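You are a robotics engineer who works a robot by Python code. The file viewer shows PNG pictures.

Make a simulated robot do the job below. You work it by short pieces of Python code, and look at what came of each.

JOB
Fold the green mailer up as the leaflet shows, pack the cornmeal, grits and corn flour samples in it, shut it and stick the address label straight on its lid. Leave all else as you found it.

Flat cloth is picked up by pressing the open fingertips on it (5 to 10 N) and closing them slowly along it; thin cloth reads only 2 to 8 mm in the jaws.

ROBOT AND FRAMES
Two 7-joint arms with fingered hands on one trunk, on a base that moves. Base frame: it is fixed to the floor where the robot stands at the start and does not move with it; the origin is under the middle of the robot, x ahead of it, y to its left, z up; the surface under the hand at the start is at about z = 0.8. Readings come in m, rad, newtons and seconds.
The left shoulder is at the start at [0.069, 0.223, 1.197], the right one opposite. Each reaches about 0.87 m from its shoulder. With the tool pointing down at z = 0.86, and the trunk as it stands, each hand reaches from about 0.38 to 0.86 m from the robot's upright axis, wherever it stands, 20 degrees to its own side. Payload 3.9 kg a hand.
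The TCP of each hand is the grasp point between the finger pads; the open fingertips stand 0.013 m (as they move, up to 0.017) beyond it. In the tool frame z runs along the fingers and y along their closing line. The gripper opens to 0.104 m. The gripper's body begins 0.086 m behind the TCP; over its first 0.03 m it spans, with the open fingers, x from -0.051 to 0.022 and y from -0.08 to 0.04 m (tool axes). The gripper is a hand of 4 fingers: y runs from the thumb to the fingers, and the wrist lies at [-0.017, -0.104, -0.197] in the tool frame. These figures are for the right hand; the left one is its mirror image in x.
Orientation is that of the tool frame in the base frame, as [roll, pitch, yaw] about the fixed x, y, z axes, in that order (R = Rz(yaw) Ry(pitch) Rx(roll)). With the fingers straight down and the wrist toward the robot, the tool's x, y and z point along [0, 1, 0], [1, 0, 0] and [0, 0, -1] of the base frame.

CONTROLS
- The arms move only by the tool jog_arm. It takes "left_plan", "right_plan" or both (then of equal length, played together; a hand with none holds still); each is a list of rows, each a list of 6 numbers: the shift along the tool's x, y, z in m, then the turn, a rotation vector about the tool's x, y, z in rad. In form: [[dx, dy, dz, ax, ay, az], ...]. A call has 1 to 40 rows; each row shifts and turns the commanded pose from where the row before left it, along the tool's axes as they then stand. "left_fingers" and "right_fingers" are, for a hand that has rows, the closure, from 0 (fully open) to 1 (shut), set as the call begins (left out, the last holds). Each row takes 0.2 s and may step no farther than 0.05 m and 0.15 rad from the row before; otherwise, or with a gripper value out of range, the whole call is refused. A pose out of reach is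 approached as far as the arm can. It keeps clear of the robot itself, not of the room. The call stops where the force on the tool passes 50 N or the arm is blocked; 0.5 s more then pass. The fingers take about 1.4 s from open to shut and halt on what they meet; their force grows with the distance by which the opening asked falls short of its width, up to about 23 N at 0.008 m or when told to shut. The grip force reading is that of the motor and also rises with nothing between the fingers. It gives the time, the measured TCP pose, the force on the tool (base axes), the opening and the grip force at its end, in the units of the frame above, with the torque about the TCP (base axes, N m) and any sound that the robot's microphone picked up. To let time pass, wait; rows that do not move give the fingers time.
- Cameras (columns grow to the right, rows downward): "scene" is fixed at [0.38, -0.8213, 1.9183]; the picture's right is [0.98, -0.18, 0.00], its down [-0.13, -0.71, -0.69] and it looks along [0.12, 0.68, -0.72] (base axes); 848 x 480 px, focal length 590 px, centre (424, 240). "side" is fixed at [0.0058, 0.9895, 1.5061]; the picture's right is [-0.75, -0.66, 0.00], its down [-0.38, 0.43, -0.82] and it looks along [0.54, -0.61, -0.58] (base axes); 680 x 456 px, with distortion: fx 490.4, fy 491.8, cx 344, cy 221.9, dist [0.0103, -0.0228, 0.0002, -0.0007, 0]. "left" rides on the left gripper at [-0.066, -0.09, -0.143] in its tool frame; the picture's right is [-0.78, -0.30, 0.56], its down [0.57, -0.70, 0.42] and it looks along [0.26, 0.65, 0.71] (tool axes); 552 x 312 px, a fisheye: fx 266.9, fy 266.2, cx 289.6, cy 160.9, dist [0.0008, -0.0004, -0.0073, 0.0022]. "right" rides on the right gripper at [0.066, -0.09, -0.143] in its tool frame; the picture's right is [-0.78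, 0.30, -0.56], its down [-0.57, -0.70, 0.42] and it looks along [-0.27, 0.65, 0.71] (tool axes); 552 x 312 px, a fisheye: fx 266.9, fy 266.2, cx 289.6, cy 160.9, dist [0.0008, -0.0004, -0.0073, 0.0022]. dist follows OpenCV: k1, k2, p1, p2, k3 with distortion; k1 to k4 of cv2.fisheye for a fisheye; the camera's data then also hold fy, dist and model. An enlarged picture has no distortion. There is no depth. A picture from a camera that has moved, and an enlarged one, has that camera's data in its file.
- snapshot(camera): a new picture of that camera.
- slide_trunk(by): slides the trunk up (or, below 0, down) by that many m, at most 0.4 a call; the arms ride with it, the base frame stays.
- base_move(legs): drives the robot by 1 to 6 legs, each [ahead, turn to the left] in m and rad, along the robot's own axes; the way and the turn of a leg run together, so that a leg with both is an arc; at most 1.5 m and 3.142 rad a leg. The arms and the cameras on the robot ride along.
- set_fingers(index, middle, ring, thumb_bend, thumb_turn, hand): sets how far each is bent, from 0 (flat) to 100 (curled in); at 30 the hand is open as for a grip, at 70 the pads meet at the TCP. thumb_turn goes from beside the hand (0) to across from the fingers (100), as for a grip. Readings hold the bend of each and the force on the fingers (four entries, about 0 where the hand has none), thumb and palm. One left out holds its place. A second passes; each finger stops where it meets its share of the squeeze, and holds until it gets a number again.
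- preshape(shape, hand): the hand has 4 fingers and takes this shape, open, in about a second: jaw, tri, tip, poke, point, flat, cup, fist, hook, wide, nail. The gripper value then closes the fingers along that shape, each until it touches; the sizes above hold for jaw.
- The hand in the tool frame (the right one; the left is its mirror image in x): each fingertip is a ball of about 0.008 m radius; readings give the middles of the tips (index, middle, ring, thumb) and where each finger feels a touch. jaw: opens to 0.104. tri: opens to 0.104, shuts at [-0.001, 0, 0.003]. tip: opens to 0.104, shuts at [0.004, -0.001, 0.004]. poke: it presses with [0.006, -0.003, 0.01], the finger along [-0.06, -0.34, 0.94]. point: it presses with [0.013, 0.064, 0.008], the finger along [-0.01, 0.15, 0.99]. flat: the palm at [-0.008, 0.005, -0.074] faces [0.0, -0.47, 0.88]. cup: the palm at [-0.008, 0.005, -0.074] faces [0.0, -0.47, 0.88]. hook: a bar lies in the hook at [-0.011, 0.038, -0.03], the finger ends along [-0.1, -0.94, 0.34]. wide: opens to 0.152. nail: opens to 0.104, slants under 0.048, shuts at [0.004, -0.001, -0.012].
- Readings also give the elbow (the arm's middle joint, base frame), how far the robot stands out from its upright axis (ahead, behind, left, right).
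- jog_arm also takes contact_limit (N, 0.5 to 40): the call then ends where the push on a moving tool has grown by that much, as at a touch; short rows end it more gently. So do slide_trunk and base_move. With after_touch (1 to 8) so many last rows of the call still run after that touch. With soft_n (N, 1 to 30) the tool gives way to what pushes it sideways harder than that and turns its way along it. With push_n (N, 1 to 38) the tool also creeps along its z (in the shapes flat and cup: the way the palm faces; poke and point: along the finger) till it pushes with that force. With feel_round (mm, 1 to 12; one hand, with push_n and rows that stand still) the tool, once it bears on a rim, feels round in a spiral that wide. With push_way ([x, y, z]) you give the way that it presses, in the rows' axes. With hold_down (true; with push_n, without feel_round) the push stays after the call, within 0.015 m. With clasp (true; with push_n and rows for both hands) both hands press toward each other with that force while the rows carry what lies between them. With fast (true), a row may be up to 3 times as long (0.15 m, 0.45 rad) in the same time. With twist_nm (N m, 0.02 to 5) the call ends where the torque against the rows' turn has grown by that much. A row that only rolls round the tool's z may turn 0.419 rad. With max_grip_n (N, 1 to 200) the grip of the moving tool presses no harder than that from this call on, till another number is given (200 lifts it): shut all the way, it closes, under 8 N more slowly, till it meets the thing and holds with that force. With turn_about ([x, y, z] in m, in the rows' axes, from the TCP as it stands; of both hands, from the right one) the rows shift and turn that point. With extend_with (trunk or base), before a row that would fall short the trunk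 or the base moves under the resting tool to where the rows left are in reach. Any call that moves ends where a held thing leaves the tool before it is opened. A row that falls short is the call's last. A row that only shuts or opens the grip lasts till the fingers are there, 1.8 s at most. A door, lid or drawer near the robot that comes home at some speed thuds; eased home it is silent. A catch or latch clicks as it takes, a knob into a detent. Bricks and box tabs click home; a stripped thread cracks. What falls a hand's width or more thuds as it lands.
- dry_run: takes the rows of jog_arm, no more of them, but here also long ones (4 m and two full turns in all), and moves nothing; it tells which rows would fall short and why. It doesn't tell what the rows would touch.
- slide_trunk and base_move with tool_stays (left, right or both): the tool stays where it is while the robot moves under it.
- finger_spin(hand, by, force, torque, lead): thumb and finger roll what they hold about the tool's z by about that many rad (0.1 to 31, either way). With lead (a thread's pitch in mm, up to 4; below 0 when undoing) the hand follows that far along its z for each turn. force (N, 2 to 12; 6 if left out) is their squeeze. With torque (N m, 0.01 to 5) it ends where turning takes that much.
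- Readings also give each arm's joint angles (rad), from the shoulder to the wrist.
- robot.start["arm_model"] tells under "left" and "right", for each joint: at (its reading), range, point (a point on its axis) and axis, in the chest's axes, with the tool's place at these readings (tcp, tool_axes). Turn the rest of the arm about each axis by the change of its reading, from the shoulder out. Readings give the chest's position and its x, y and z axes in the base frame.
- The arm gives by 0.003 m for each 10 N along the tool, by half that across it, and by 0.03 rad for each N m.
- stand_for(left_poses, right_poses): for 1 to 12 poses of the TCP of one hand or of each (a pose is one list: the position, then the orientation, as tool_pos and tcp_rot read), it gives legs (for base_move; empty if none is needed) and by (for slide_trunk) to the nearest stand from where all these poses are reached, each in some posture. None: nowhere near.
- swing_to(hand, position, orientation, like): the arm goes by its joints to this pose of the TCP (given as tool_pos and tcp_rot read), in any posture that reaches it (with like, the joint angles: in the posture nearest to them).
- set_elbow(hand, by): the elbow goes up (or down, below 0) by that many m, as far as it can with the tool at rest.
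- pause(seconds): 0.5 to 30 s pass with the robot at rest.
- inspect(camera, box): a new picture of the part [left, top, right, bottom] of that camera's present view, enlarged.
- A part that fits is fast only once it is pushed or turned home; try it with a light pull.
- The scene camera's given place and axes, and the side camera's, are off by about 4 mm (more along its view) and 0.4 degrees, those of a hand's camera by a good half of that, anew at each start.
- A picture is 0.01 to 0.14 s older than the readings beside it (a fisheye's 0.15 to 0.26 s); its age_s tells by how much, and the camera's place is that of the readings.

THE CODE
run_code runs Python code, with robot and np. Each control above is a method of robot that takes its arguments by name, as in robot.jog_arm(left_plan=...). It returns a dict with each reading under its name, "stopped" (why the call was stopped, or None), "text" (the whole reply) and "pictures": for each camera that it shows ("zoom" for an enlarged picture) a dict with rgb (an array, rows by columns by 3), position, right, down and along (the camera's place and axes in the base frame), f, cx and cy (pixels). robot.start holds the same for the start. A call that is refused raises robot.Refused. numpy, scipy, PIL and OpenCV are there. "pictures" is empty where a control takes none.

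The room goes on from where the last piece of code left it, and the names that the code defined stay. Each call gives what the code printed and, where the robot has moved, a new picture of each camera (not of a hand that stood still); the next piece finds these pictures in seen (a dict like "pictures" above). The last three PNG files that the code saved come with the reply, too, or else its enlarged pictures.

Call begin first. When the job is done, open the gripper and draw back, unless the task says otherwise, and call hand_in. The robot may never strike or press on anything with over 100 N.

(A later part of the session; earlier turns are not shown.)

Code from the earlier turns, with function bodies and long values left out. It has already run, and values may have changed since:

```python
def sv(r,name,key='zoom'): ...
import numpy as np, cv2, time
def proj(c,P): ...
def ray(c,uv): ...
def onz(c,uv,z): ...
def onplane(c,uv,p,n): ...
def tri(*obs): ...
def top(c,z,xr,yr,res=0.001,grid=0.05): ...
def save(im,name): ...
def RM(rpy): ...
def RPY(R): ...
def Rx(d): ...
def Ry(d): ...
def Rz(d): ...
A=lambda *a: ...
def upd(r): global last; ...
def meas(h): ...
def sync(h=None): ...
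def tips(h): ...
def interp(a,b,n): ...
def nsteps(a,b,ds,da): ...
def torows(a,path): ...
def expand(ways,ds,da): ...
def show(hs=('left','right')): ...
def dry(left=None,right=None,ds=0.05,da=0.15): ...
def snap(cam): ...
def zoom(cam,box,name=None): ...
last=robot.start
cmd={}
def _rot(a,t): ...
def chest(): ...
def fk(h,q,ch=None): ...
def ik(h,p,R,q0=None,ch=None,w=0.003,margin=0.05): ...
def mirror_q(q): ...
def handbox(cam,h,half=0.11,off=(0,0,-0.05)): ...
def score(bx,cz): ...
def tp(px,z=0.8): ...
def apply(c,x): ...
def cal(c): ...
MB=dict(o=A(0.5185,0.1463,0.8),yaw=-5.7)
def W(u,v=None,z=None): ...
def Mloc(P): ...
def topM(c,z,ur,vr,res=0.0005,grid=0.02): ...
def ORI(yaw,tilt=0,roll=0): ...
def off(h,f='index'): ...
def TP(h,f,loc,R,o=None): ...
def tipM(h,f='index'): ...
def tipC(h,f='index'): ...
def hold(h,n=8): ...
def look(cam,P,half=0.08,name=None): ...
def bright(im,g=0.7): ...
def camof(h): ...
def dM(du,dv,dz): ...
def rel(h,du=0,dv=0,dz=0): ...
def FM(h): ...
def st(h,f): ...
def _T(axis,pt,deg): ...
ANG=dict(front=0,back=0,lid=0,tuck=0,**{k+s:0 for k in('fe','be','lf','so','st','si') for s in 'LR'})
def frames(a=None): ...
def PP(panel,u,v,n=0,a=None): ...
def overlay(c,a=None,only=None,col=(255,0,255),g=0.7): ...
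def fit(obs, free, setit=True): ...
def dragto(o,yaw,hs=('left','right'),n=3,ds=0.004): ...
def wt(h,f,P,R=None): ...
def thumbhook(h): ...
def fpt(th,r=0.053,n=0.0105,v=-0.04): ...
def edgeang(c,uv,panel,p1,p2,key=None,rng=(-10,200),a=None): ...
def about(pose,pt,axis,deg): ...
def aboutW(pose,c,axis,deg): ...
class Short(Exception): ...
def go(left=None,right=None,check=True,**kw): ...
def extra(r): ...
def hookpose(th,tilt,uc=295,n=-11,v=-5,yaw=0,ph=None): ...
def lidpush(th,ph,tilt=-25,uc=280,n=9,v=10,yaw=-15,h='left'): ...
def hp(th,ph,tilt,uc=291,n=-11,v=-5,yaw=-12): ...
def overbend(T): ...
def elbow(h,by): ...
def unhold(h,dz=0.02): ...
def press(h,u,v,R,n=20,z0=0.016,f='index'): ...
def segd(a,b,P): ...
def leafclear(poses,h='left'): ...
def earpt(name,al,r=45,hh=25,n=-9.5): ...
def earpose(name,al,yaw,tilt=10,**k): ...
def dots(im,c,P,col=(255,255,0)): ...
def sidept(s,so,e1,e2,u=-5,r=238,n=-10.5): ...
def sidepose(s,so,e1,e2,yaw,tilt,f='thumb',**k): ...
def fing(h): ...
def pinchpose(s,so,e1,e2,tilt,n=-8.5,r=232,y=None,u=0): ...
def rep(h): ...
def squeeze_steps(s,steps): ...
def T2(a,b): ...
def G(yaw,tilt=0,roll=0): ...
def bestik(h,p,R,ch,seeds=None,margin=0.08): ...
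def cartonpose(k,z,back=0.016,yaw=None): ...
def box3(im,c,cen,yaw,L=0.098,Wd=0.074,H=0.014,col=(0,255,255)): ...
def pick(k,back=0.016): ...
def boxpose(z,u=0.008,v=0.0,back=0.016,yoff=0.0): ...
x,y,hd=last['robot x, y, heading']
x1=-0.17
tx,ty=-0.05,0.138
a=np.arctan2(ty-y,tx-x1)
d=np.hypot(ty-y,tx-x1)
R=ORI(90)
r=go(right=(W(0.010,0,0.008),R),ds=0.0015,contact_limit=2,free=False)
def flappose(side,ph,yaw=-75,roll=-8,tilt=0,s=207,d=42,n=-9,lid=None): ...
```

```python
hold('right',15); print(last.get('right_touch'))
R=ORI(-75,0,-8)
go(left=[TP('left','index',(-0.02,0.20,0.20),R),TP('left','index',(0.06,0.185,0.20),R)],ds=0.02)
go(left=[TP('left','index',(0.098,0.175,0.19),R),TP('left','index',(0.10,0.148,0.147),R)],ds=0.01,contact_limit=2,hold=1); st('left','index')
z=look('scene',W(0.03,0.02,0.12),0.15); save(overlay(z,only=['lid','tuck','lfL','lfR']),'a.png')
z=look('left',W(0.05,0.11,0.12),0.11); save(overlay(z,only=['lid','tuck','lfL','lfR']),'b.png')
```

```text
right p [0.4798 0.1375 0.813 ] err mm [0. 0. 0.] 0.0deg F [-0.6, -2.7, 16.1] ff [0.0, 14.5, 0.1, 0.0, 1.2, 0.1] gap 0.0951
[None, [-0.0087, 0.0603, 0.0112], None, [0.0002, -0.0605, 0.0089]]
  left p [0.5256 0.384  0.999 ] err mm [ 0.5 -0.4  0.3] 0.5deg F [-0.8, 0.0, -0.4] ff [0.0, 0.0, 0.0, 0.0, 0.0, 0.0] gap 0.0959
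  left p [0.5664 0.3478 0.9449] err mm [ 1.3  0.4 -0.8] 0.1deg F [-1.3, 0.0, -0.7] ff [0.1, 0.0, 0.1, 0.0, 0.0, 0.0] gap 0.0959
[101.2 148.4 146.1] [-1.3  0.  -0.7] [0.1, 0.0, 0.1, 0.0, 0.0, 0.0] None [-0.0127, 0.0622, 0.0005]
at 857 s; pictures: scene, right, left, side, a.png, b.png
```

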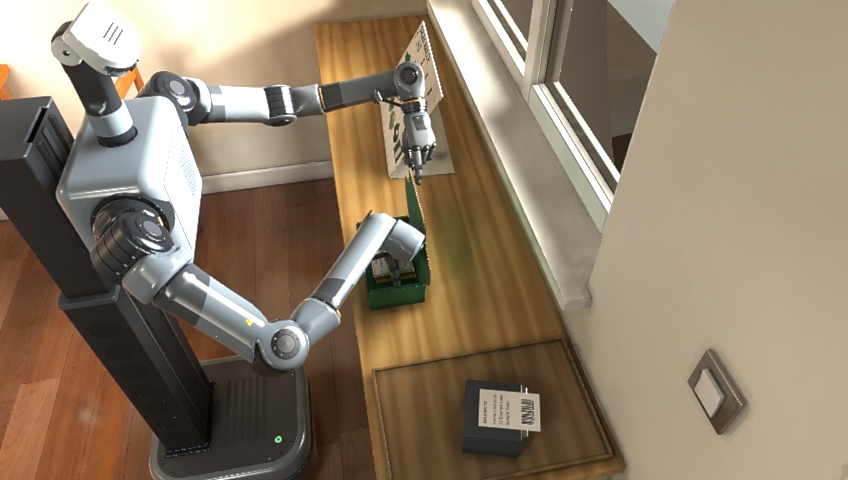

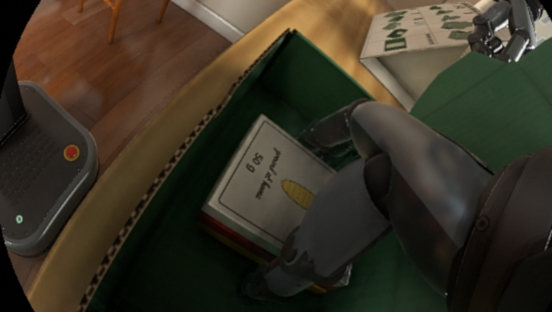

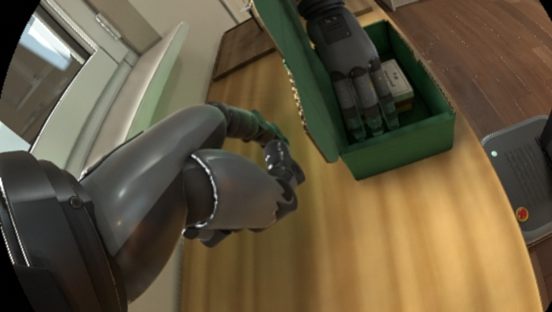

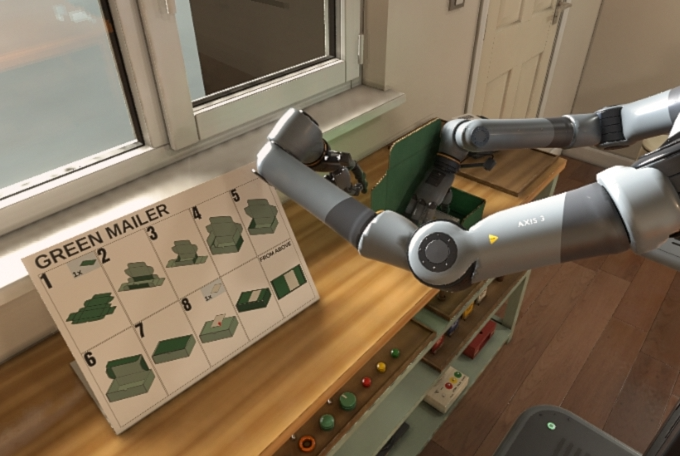

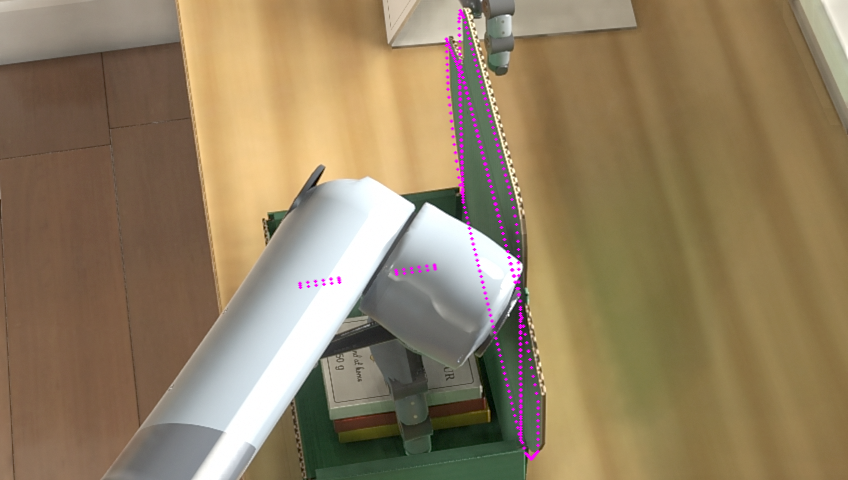

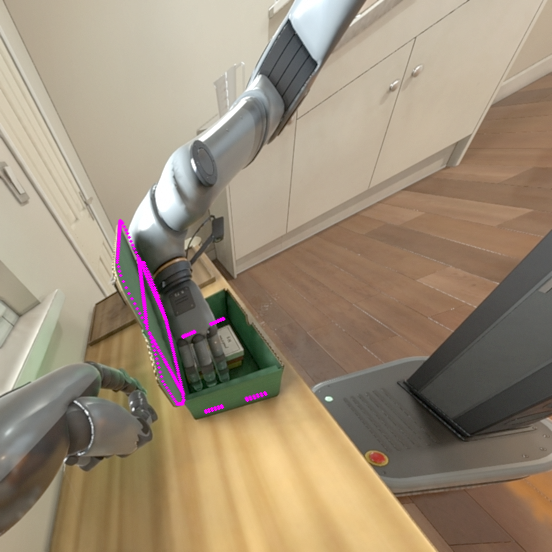

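```python
for ph in (-10,0,10,20,30,40,50):
    go(left=flappose('L',ph),ds=0.004,free=False,quiet=True,hold=1); print(ph,end=' '); st('left','index')
z=look('scene',W(0.03,0.02,0.12),0.15); save(overlay(z,a={'lfL':50},only=['lid','lfL','lfR']),'a.png')
z=look('right',W(0.05,0.11,0.12),0.11); save(overlay(z,a={'lfL':50},only=['lid','lfL','lfR']),'b.png')
```

```text
-10 [ 83.4 144.9 143.8] [ 0.2  0.5 -0.5] [0.1, 0.0, 0.1, 0.0, 0.0, 0.0] None [-0.0127, 0.0622, 0.0005] 
0 [ 77.2 148.  145.1] [ 1.7 -0.9  0. ] [0.9, 0.0, 0.0, 0.1, 0.0, 0.1] [[-0.0198, 0.0612, -0.0005], None, None, None] [-0.013, 0.0617, -0.0002] 
10 [ 69.6 145.3 145.4] [ 2.3 -0.9 -0.1] [2.0, 0.1, 0.0, 0.1, 0.0, 0.0] [[-0.0191, 0.063, 0.0005], None, None, None] [-0.0138, 0.064, 0.0001] 
20 [ 63.  150.7 145.5] [ 2.3 -1.3 -0.4] [2.3, 0.0, 0.0, 0.0, 0.1, 0.1] [[-0.0184, 0.0644, 0.0028], None, None, None] [-0.0131, 0.0615, -0.0003] 
30 [ 55.1 147.4 142.4] [2.1 2.2 0.6] [2.6, 0.0, 0.1, 0.0, 0.0, 0.1] [[-0.0178, 0.0666, 0.0061], None, None, None] [-0.0127, 0.0602, 0.0013] 
40 [ 50.7 141.4 144.2] [ 2.5  1.6 -1.4] [2.7, 0.0, 0.0, 0.0, 0.0, 0.0] [[-0.0191, 0.0685, 0.0056], None, None, None] [-0.0129, 0.0632, 0.0001] 
50 [ 42.2 141.7 142.7] [2.4 1.  0.3] [1.8, 0.1, 0.0, 0.1, 0.1, 0.1] [[-0.018, 0.0695, 0.0044], None, None, None] [-0.0124, 0.0608, 0.0016]
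at 874 s; pictures: scene, left, side, a.png, b.png
```

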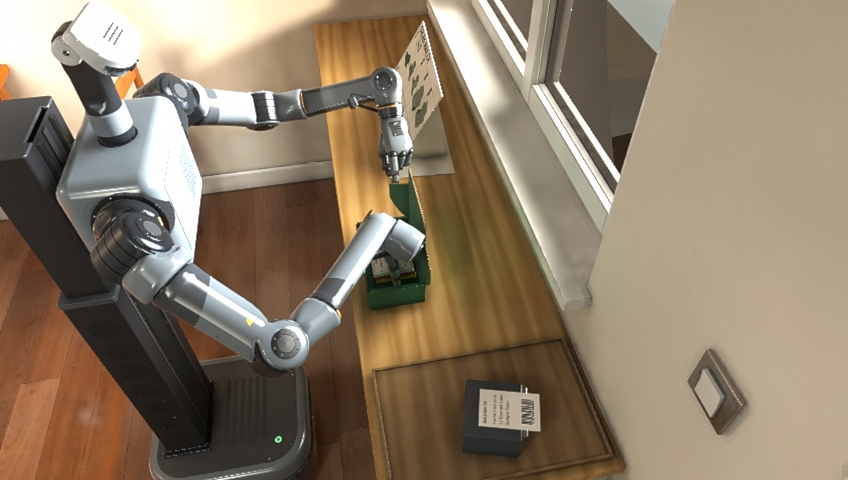

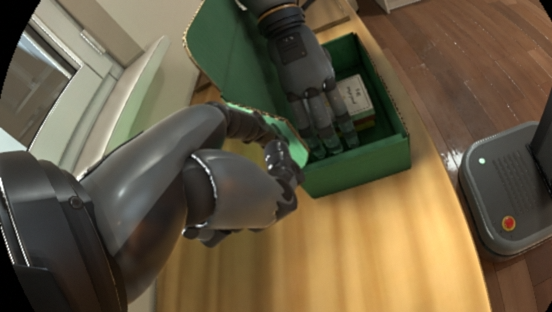

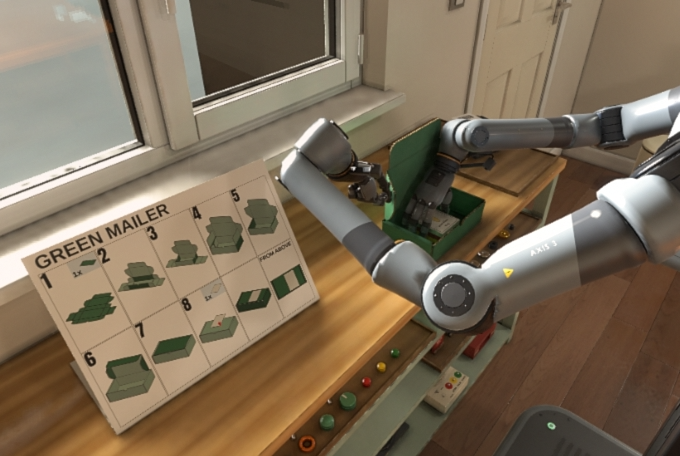

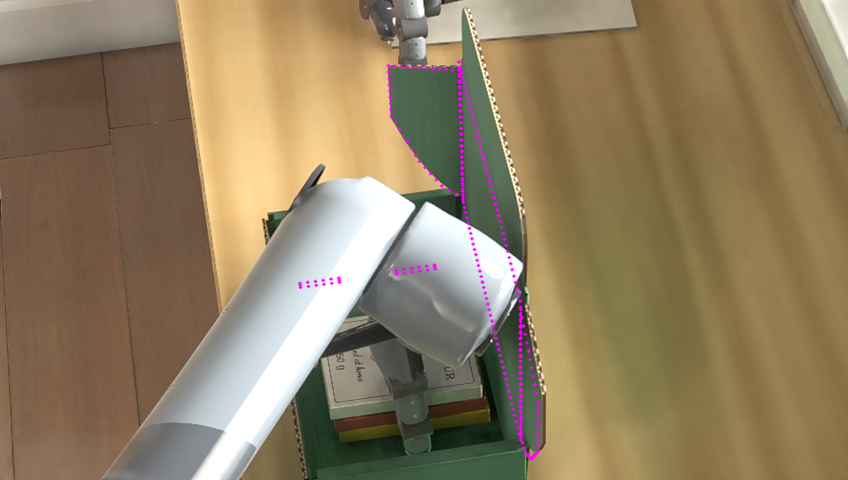

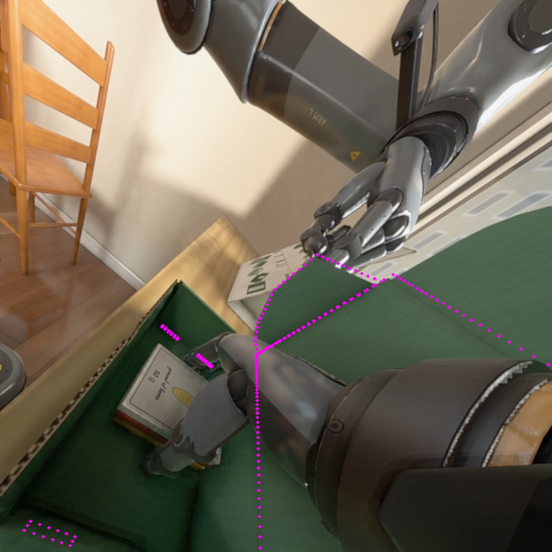

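```python
for ph in (65,80,95):
    go(left=[flappose('L',ph-7.5),flappose('L',ph)],ds=0.004,free=False,quiet=True,hold=1); print(ph,end=' '); st('left','index')
for ph in (85,75,65,55,45):
    go(left=flappose('L',ph),ds=0.004,free=False,quiet=True,hold=1); print(ph,end=' '); st('left','index')
go(left=TP('left','index',(0.03,0.19,0.16),cmd['left'][1]),ds=0.01)
z=look('scene',W(0.03,0.02,0.12),0.15); save(overlay(z,a={'lfL':60},only=['lid','lfL','lfR']),'a.png')
```

```text
65 [ 33.9 130.  146.3] [ 0.7  2.4 -0.5] [1.9, 0.0, 0.0, 0.0, 0.0, 0.0] [[-0.0182, 0.0693, -0.0036], None, None, None] [-0.0135, 0.0629, -0.0013] 
80 [ 27.2 123.4 144. ] [0.  1.3 0.3] [1.4, 0.0, 0.0, 0.1, 0.0, 0.0] [[-0.0174, 0.0689, -0.0021], None, None, None] [-0.0129, 0.062, -0.0004] 
95 [ 23.9 108.1 145.4] [ 0.2  2.6 -0.6] [1.5, 0.0, 0.0, 0.1, 0.0, 0.1] [[-0.013, 0.0711, -0.0002], None, None, None] [-0.0137, 0.0629, -0.0008] 
85 [ 26.2 116.8 143.7] [0.1 1.9 0. ] [1.0, 0.0, 0.0, 0.1, 0.1, 0.0] [[-0.0181, 0.0685, -0.0027], None, None, None] [-0.0137, 0.0629, -0.0008] 
75 [ 30.3 124.  142.6] [-0.7  0.5  0.2] [0.4, 0.0, 0.0, 0.1, 0.1, 0.0] [[-0.0186, 0.0705, 0.006], None, None, None] [-0.0131, 0.0639, 0.0008] 
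65 [ 31.8 132.9 145.1] [-0.2  0.4 -0.1] [0.1, 0.0, 0.1, 0.2, 0.1, 0.1] None [-0.0134, 0.0631, 0.0007] 
55 [ 38.6 135.1 143.6] [ 0.5 -0.3  0.4] [0.1, 0.0, 0.1, 0.0, 0.1, 0.0] None [-0.0134, 0.0631, 0.0007] 
45 [ 43.7 139.7 145.4] [-0.5  0.9 -0.5] [0.1, 0.0, 0.1, 0.1, 0.0, 0.0] None [-0.0134, 0.0631, 0.0007] 
  left p [0.4949 0.3882 0.9605] err mm [-0.7 -2.2  1.7] 0.1deg F [0.0, 0.1, 0.6] ff [0.1, 0.0, 0.1, 0.0, 0.1, 0.0] gap 0.0
at 895 s; pictures: scene, left, side, a.png
```

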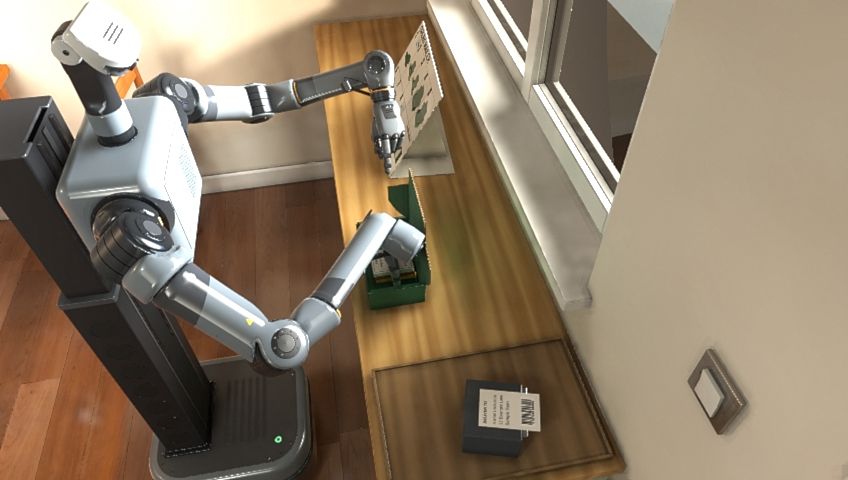

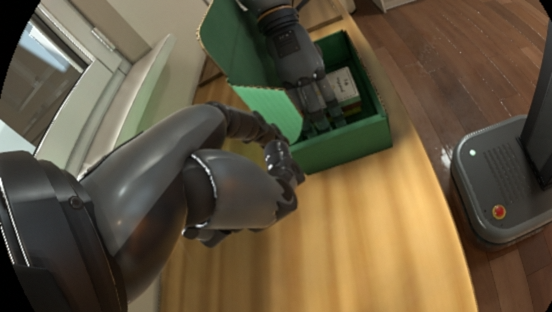

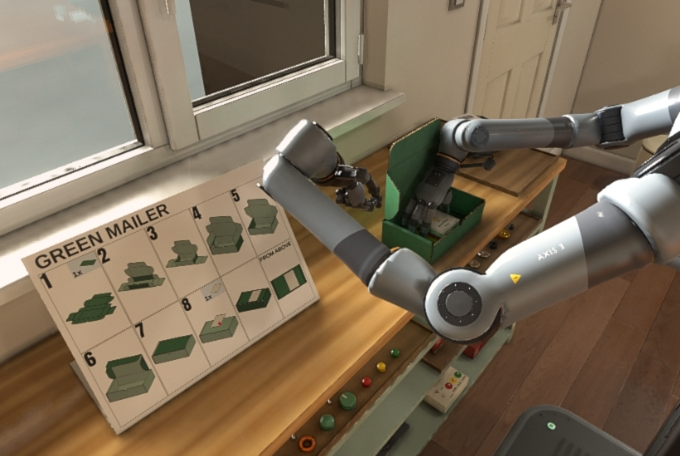

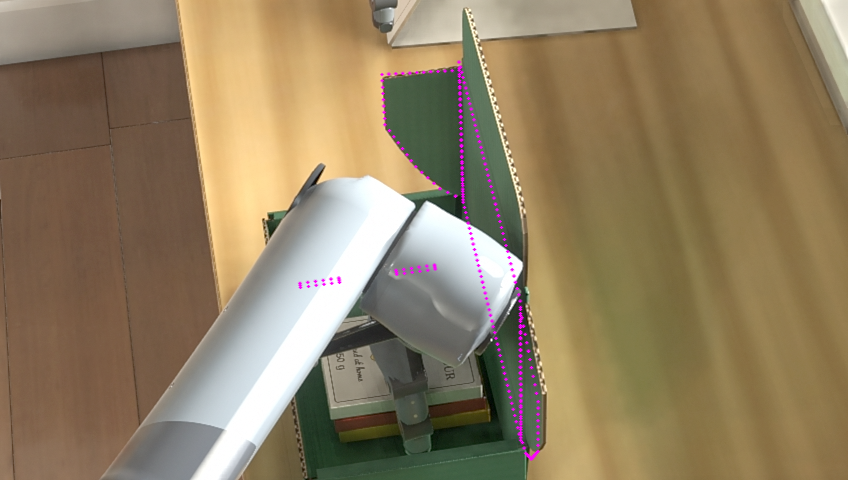

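```python
ANG['lfL']=64
go(right=(W(0.009,0,0.03),ORI(90)),ds=0.005,free=False,quiet=True)
go(right=(W(0.0,0,0.12),ORI(90)),ds=0.012,free=False,quiet=True)
go(right=[(W(-0.02,-0.03,0.18),ORI(88)),(W(-0.03,-0.27,0.20),ORI(75,0,8))],ds=0.025)
upd(robot.preshape(shape='point',hand='right'))
go(left=[(W(-0.02,0.24,0.2),ORI(-80,5))],ds=0.02)
upd(robot.preshape(shape='jaw',hand='left')); upd(robot.pause(seconds=1.0))
R=ORI(-90,10)
go(left=[(W(-0.03,0.10,0.21),ORI(-85,10)),(W(-0.02,0.0,0.17),R),(W(0.004,0.0,0.11),R)],ds=0.02,lf=0.03,hold=1)
print(last['left_fingertips'],last['right_fingertips'])
z=look('scene',W(0.03,0.02,0.12),0.15); save(overlay(z,only=['lid','lfL','lfR']),'a.png')
```

```text
right p [ 0.4399 -0.1315  1.0017] err mm [0.9 2.5 1.7] 1.7deg F [-0.2, -0.8, -0.3] ff [0.0, 0.0, 0.1, 0.1, 0.1, 0.1] gap 0.0954
  left p [0.4511 0.3749 0.998 ] err mm [ 2.1 -1.1 -2. ] 0.2deg F [0.5, -0.3, -0.7] ff [0.0, 0.1, 0.0, 0.1, 0.0, 0.1] gap 0.0
  left p [0.4728 0.1347 0.9095] err mm [-0.2 -1.3 -0.5] 0.2deg F [-0.8, -0.4, 0.0] ff [0.0, 0.1, 0.0, 0.0, 0.0, 0.0] gap 0.0969
[[-0.0118, 0.057, 0.0028], [0.0105, 0.0572, 0.0038], [0.0345, 0.0581, -0.0002], [0.0008, -0.0583, 0.0027]] [[0.0136, 0.0631, -0.0003], [-0.0105, -0.007, -0.056], [-0.0299, -0.0099, -0.0608], [0.0181, 0.03, -0.0267]]
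at 913 s; pictures: scene, right, left, side, a.png
```

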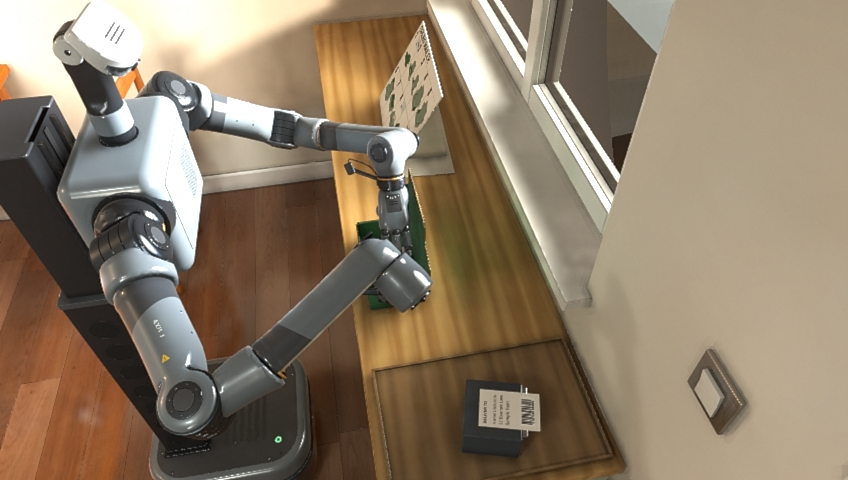

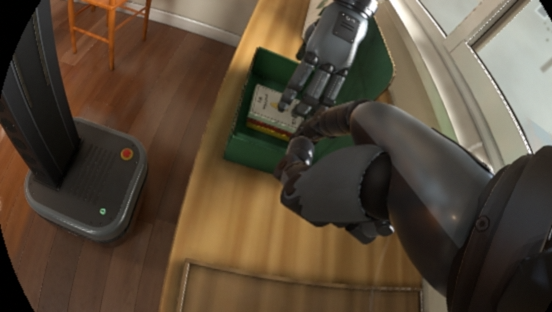

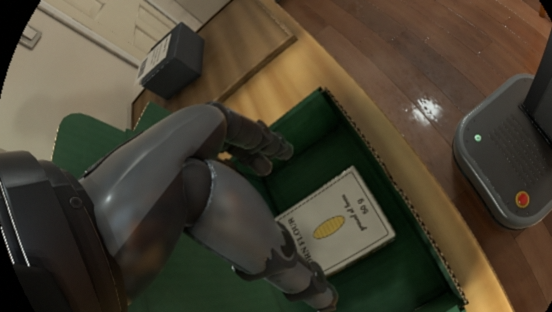

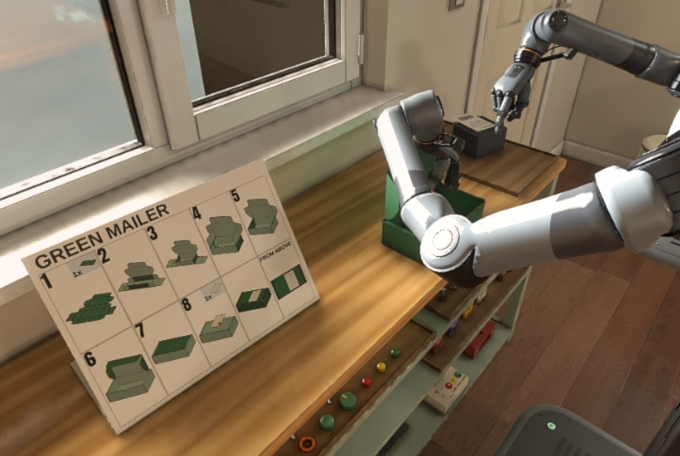

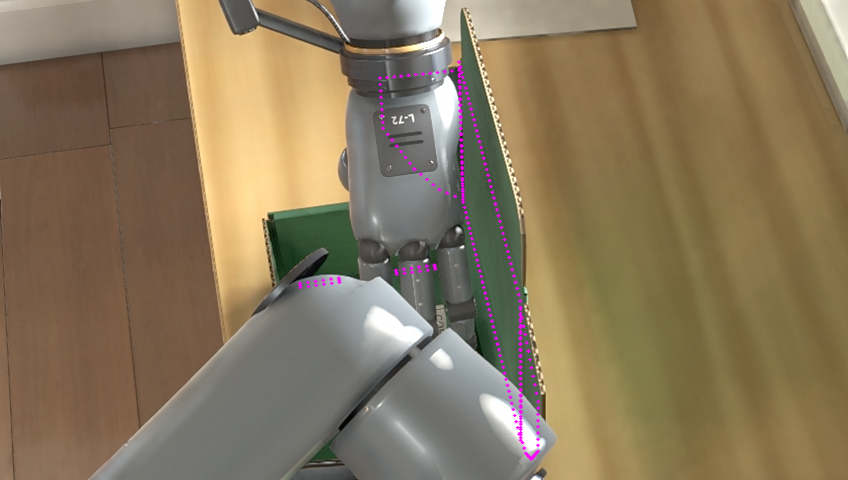

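```python
R=ORI(-90,10)
go(left=(W(0.008,0,0.04),R),ds=0.006,contact_limit=3); print(last.get('left_touch'))
r=go(left=(W(0.008,0,0.016),R),ds=0.0015,contact_limit=2,free=False); print(last.get('left_touch'))
hold('left',15); print(last.get('left_touch'))
R=ORI(75,0,8)
go(right=[TP('right','index',(0.06,-0.19,0.20),R)],ds=0.02)
go(right=[TP('right','index',(0.098,-0.175,0.19),R),TP('right','index',(0.10,-0.148,0.147),R)],ds=0.01,contact_limit=2,hold=1); st('right','index')
z=look('right',W(0.05,-0.11,0.12),0.11); save(overlay(z,only=['lid','tuck','lfL','lfR']),'b.png')
```

```text
> the left wrist leant on something, up to 11 N
  left p [0.4758 0.1352 0.8407] err mm [-1.2 -0.8  0.7] 0.1deg F [-0.6, -0.7, -0.1] ff [0.0, 0.1, 0.1, 0.0, 0.0, 0.1] gap 0.0969
None
  > stopped in row 13 (left hand): the force on the tool changed by as much as was asked; the commanded pose now lies on the row's line, as far along as the tool got
  STOP stopped in row 13 (left hand): the force on the tool changed by as much as was asked; the commanded pose now lies on the row's line, as far along as the tool got
  left p [0.4765 0.1355 0.8257] err mm [0. 0. 0.] 0.0deg F [-0.1, 0.3, 0.8] ff [0.1, 1.0, 0.0, 0.0, 0.0, 0.0] gap 0.0968
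[None, [0.012, 0.0614, 0.0135], None, None]

  left p [0.4757 0.134  0.8246] err mm [0. 0. 0.] 0.0deg F [-1.2, 4.2, 16.5] ff [0.0, 16.1, 0.0, 0.0, 0.0, 0.0] gap 0.0999
[None, [0.0094, 0.0592, 0.0125], None, None]
  right p [ 0.5263 -0.1141  0.9961] err mm [ 0.7  4.3 -1.7] 0.5deg F [-0.8, 0.4, -0.3] ff [0.0, 0.0, 0.0, 0.0, 0.0, 0.0] gap 0.0961
  right p [ 0.5665 -0.0762  0.9443] err mm [ 0.9  0.2 -0.5] 0.4deg F [0.4, -0.2, 0.3] ff [0.1, 0.0, 0.0, 0.1, 0.0, 0.1] gap 0.0961
[ 101.1 -147.8  146.1] [ 0.4 -0.2  0.3] [0.1, 0.0, 0.0, 0.1, 0.0, 0.1] None [0.0136, 0.0631, -0.0003]
at 928 s; pictures: scene, right, left, side, b.png
```

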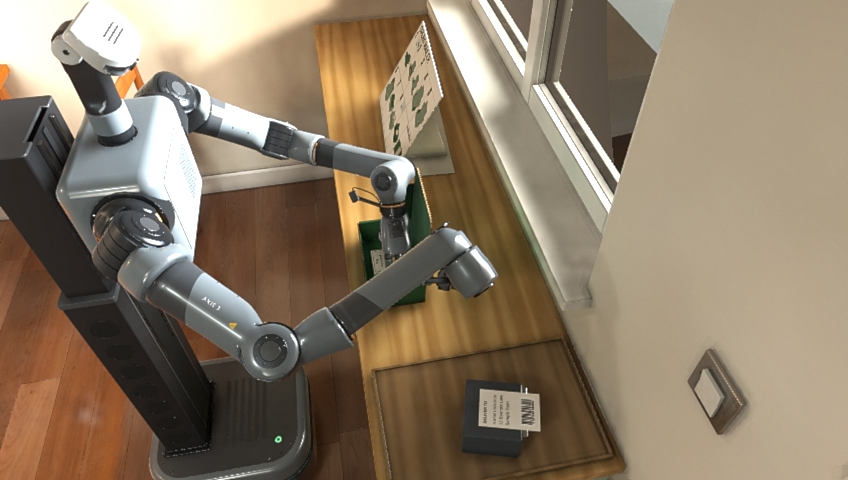

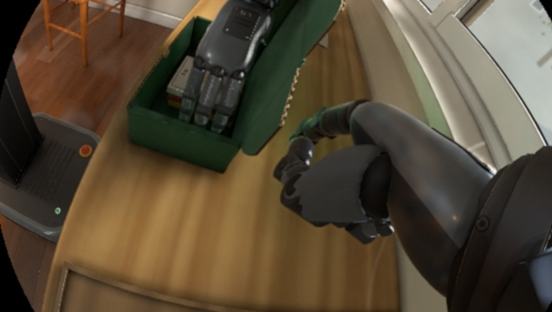

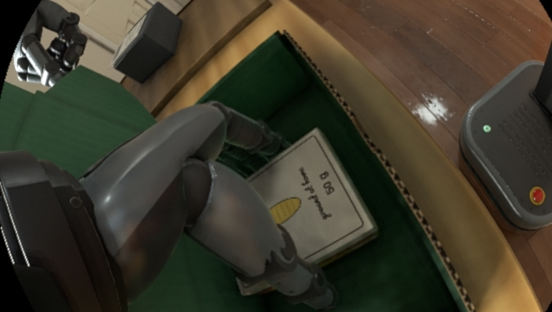

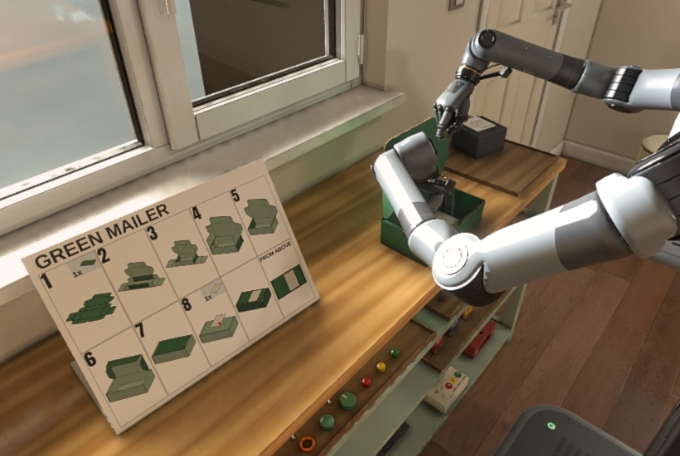

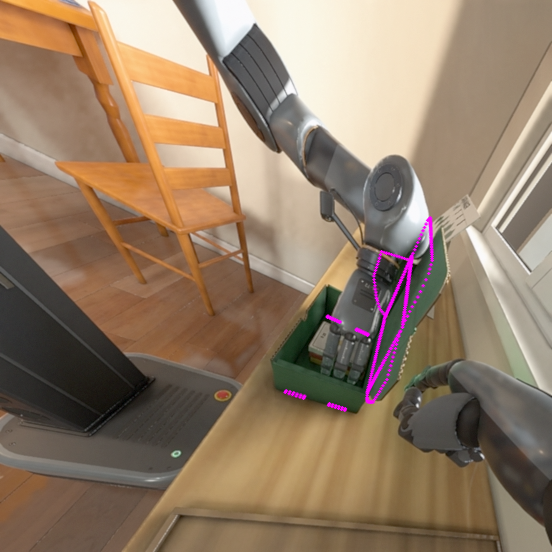

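```python
import dis
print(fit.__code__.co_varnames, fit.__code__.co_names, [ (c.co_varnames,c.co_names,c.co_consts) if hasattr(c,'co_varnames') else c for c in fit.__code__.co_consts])
Z1=look('scene',W(0.03,0.0,0.10),0.17); save(overlay(Z1,a={'lid':-5}),'a.png')
Z2=look('right',W(0.03,-0.06,0.10),0.12); save(overlay(Z2,a={'lid':-5}),'b.png')
Z3=look('side',W(0.03,0.0,0.11),0.17); save(overlay(Z3,a={'lid':-5}),'c.png')
```

```text
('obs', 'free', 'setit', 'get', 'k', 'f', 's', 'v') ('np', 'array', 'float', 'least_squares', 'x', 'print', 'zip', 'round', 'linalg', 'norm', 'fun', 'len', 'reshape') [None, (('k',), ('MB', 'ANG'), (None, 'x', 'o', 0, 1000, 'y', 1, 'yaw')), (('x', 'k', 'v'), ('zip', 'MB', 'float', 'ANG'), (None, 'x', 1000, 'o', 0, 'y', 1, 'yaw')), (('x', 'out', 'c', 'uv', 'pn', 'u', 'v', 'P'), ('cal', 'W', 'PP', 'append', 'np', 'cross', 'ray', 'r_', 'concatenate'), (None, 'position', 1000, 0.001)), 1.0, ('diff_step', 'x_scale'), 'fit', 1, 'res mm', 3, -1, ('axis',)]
at 928 s; pictures: a.png, b.png, c.png
```

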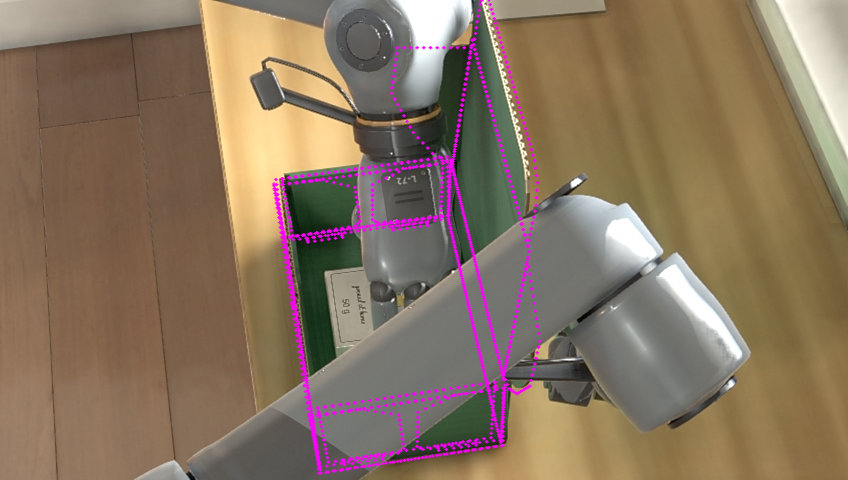

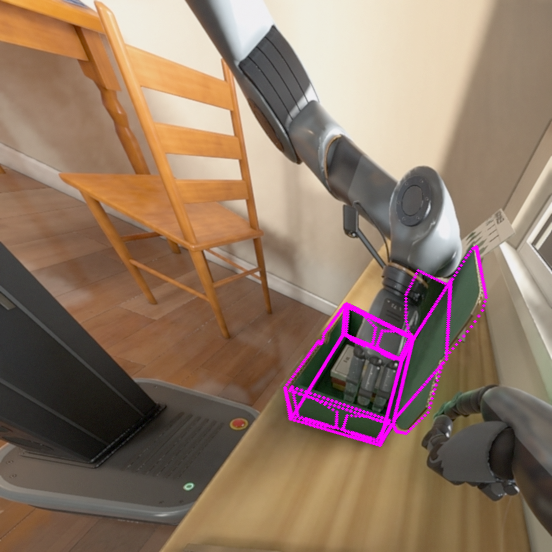

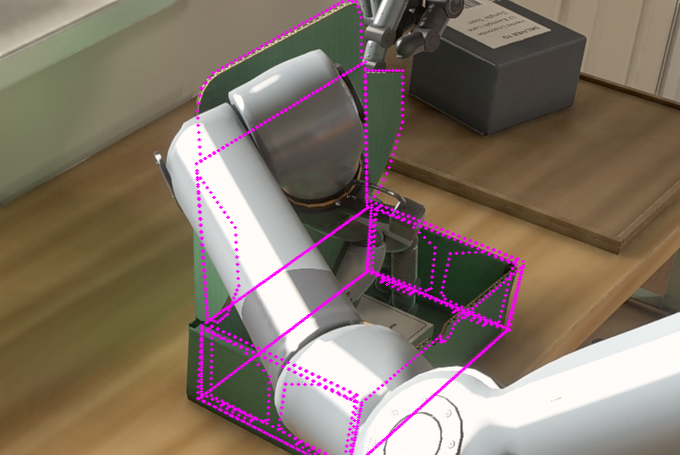

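```python
MB['o']=A(0.4735,0.139,0.8); MB['yaw']=-0.8; ANG['lid']=-1
only=['base','front','back','lid','tuck','lfL','lfR','stL','stR']
save(overlay(Z1,only=only),'a.png'); save(overlay(Z3,only=only),'c.png')
Z2=look('right',W(0.03,-0.09,0.08),0.07); save(overlay(Z2,only=only),'b.png')
```

```text
at 928 s; pictures: a.png, c.png, b.png
```

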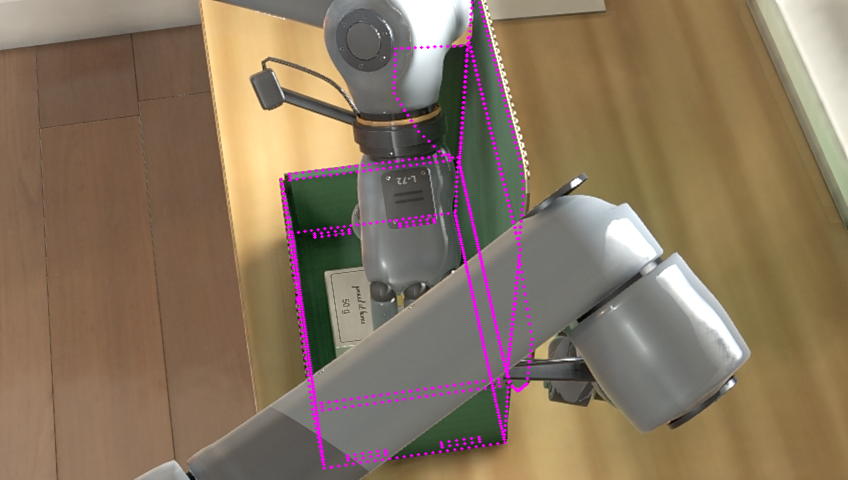

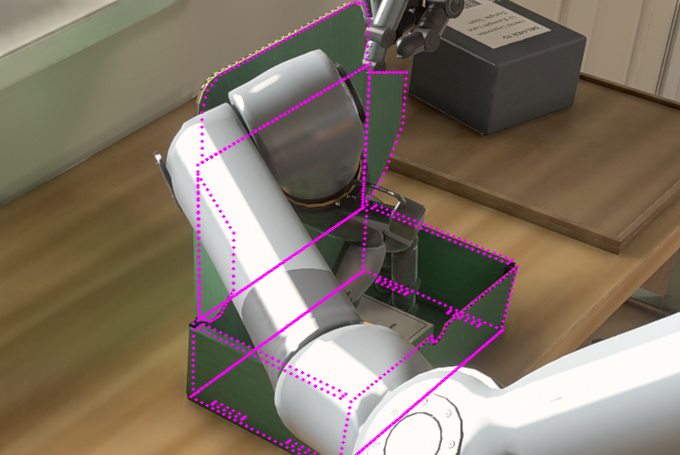

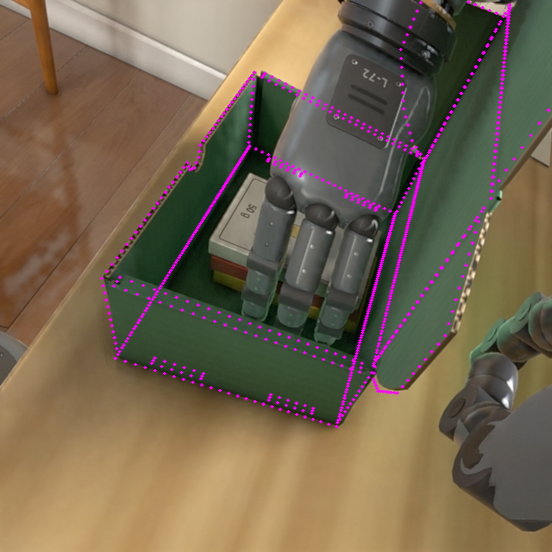

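```python
for ph in (-10,5,20,35,50):
    go(right=flappose('R',ph),ds=0.004,free=False,quiet=True,hold=1); print(ph,end=' '); st('right','index')
z=look('side',W(0.03,-0.05,0.12),0.12); save(overlay(z,a={'lfR':50},only=['lid','lfL','lfR','base']),'a.png')
z=look('left',W(0.05,-0.11,0.12),0.11); save(overlay(z,a={'lfR':50},only=['lid','lfL','lfR','base']),'b.png')
```

```text
-10 [  88.9 -146.   144.3] [-0.3 -0.7 -0.1] [0.0, 0.1, 0.0, 0.0, 0.1, 0.0] None [0.0136, 0.0631, -0.0003] 
5 [  80.1 -148.3  143.8] [1.8 0.  0.3] [1.0, 0.1, 0.0, 0.0, 0.0, 0.1] [[0.021, 0.0579, -0.0174], None, None, None] [0.0136, 0.0631, -0.0003] 
20 [  69.7 -149.   144.9] [ 2.2 -0.4 -0.3] [2.2, 0.0, 0.1, 0.0, 0.0, 0.0] [[0.0214, 0.0606, -0.0171], None, None, None] [0.0136, 0.0631, -0.0003] 
35 [  57.4 -147.1  144.4] [ 2.2 -0.5  0.2] [2.5, 0.0, 0.0, 0.0, 0.1, 0.0] [[0.019, 0.0644, 0.0026], None, None, None] [0.0136, 0.0631, -0.0003] 
50 [  48.4 -142.2  143.9] [ 2.8 -1.2  0. ] [2.4, 0.0, 0.1, 0.0, 0.1, 0.0] [[0.0181, 0.0693, 0.0056], None, None, None] [0.0126, 0.0625, 0.0008]
at 933 s; pictures: scene, right, side, a.png, b.png
```

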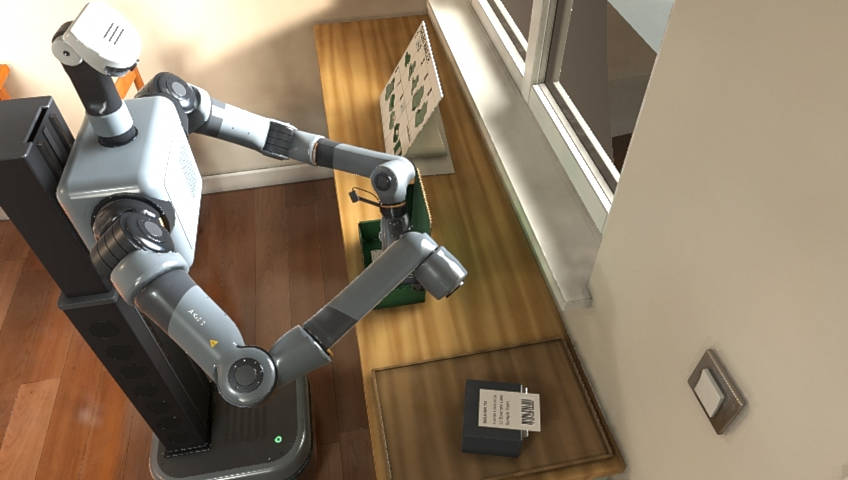

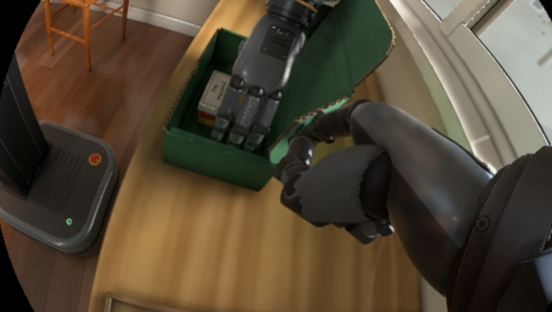

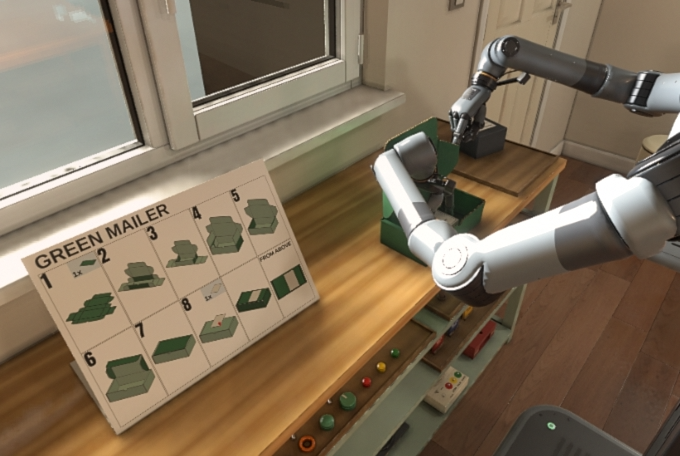

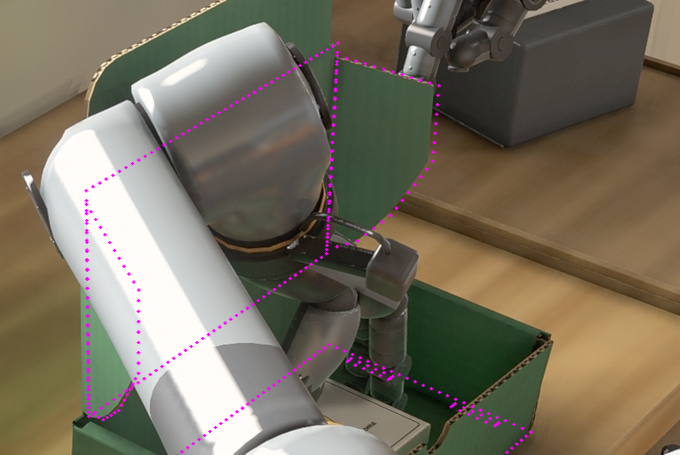

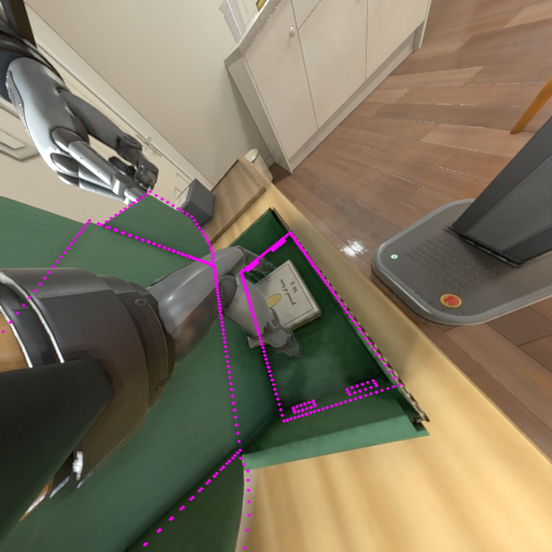

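```python
for ph in (65,80,95):
    go(right=[flappose('R',ph-7.5),flappose('R',ph)],ds=0.004,free=False,quiet=True,hold=1); print(ph,end=' '); st('right','index')
for ph in (80,65,50):
    go(right=flappose('R',ph),ds=0.004,free=False,quiet=True,hold=1); print(ph,end=' '); st('right','index')
go(right=TP('right','index',(0.02,-0.19,0.17),cmd['right'][1]),ds=0.01)
ANG['lfR']=64
z=look('side',W(0.03,-0.05,0.12),0.12); save(overlay(z,only=['lid','lfL','lfR','base','tuck']),'a.png')
z=look('right',W(0.05,-0.08,0.14),0.11); save(overlay(z,only=['lid','lfL','lfR','base','tuck']),'b.png')
```

```text
65 [  41.2 -132.1  146.7] [ 1.5 -2.  -0.4] [2.1, 0.1, 0.1, 0.0, 0.0, 0.2] [[0.0183, 0.0692, -0.0021], None, None, None] [0.0131, 0.0624, -0.0005] 
80 [  33.7 -123.2  147.1] [ 1.4 -2.2 -0.7] [1.5, 0.1, 0.1, 0.0, 0.1, 0.0] [[0.019, 0.069, -0.0015], None, None, None] [0.0124, 0.0624, -0.0003] 
95 [  30.9 -111.6  146. ] [ 0.5 -2.   0.2] [1.6, 0.0, 0.0, 0.0, 0.0, 0.1] [[0.0183, 0.0704, -0.0024], None, None, None] [0.0133, 0.0628, 0.0001] 
80 [  33.7 -122.2  147.4] [-0.1 -0.9 -0.4] [0.7, 0.0, 0.1, 0.0, 0.0, 0.1] [[0.0183, 0.0702, -0.0026], None, None, None] [0.0133, 0.0628, 0.0001] 
65 [  39.3 -133.4  146.9] [0.2 0.2 1.2] [0.3, 0.1, 0.1, 0.0, 0.0, 0.0] None [0.0133, 0.0628, 0.0001] 
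50 [  47.3 -138.6  146.1] [ 0.1 -0.4  0.2] [0.0, 0.0, 0.0, 0.0, 0.0, 0.0] None [0.0133, 0.0628, 0.0001] 
  right p [ 0.4867 -0.1159  0.9682] err mm [ 0.3 -0.6 -0. ] 0.3deg F [-0.2, -0.1, 1.0] ff [0.0, 0.0, 0.0, 0.1, 0.1, 0.0] gap 0.0002
at 942 s; pictures: scene, right, side, a.png, b.png
```

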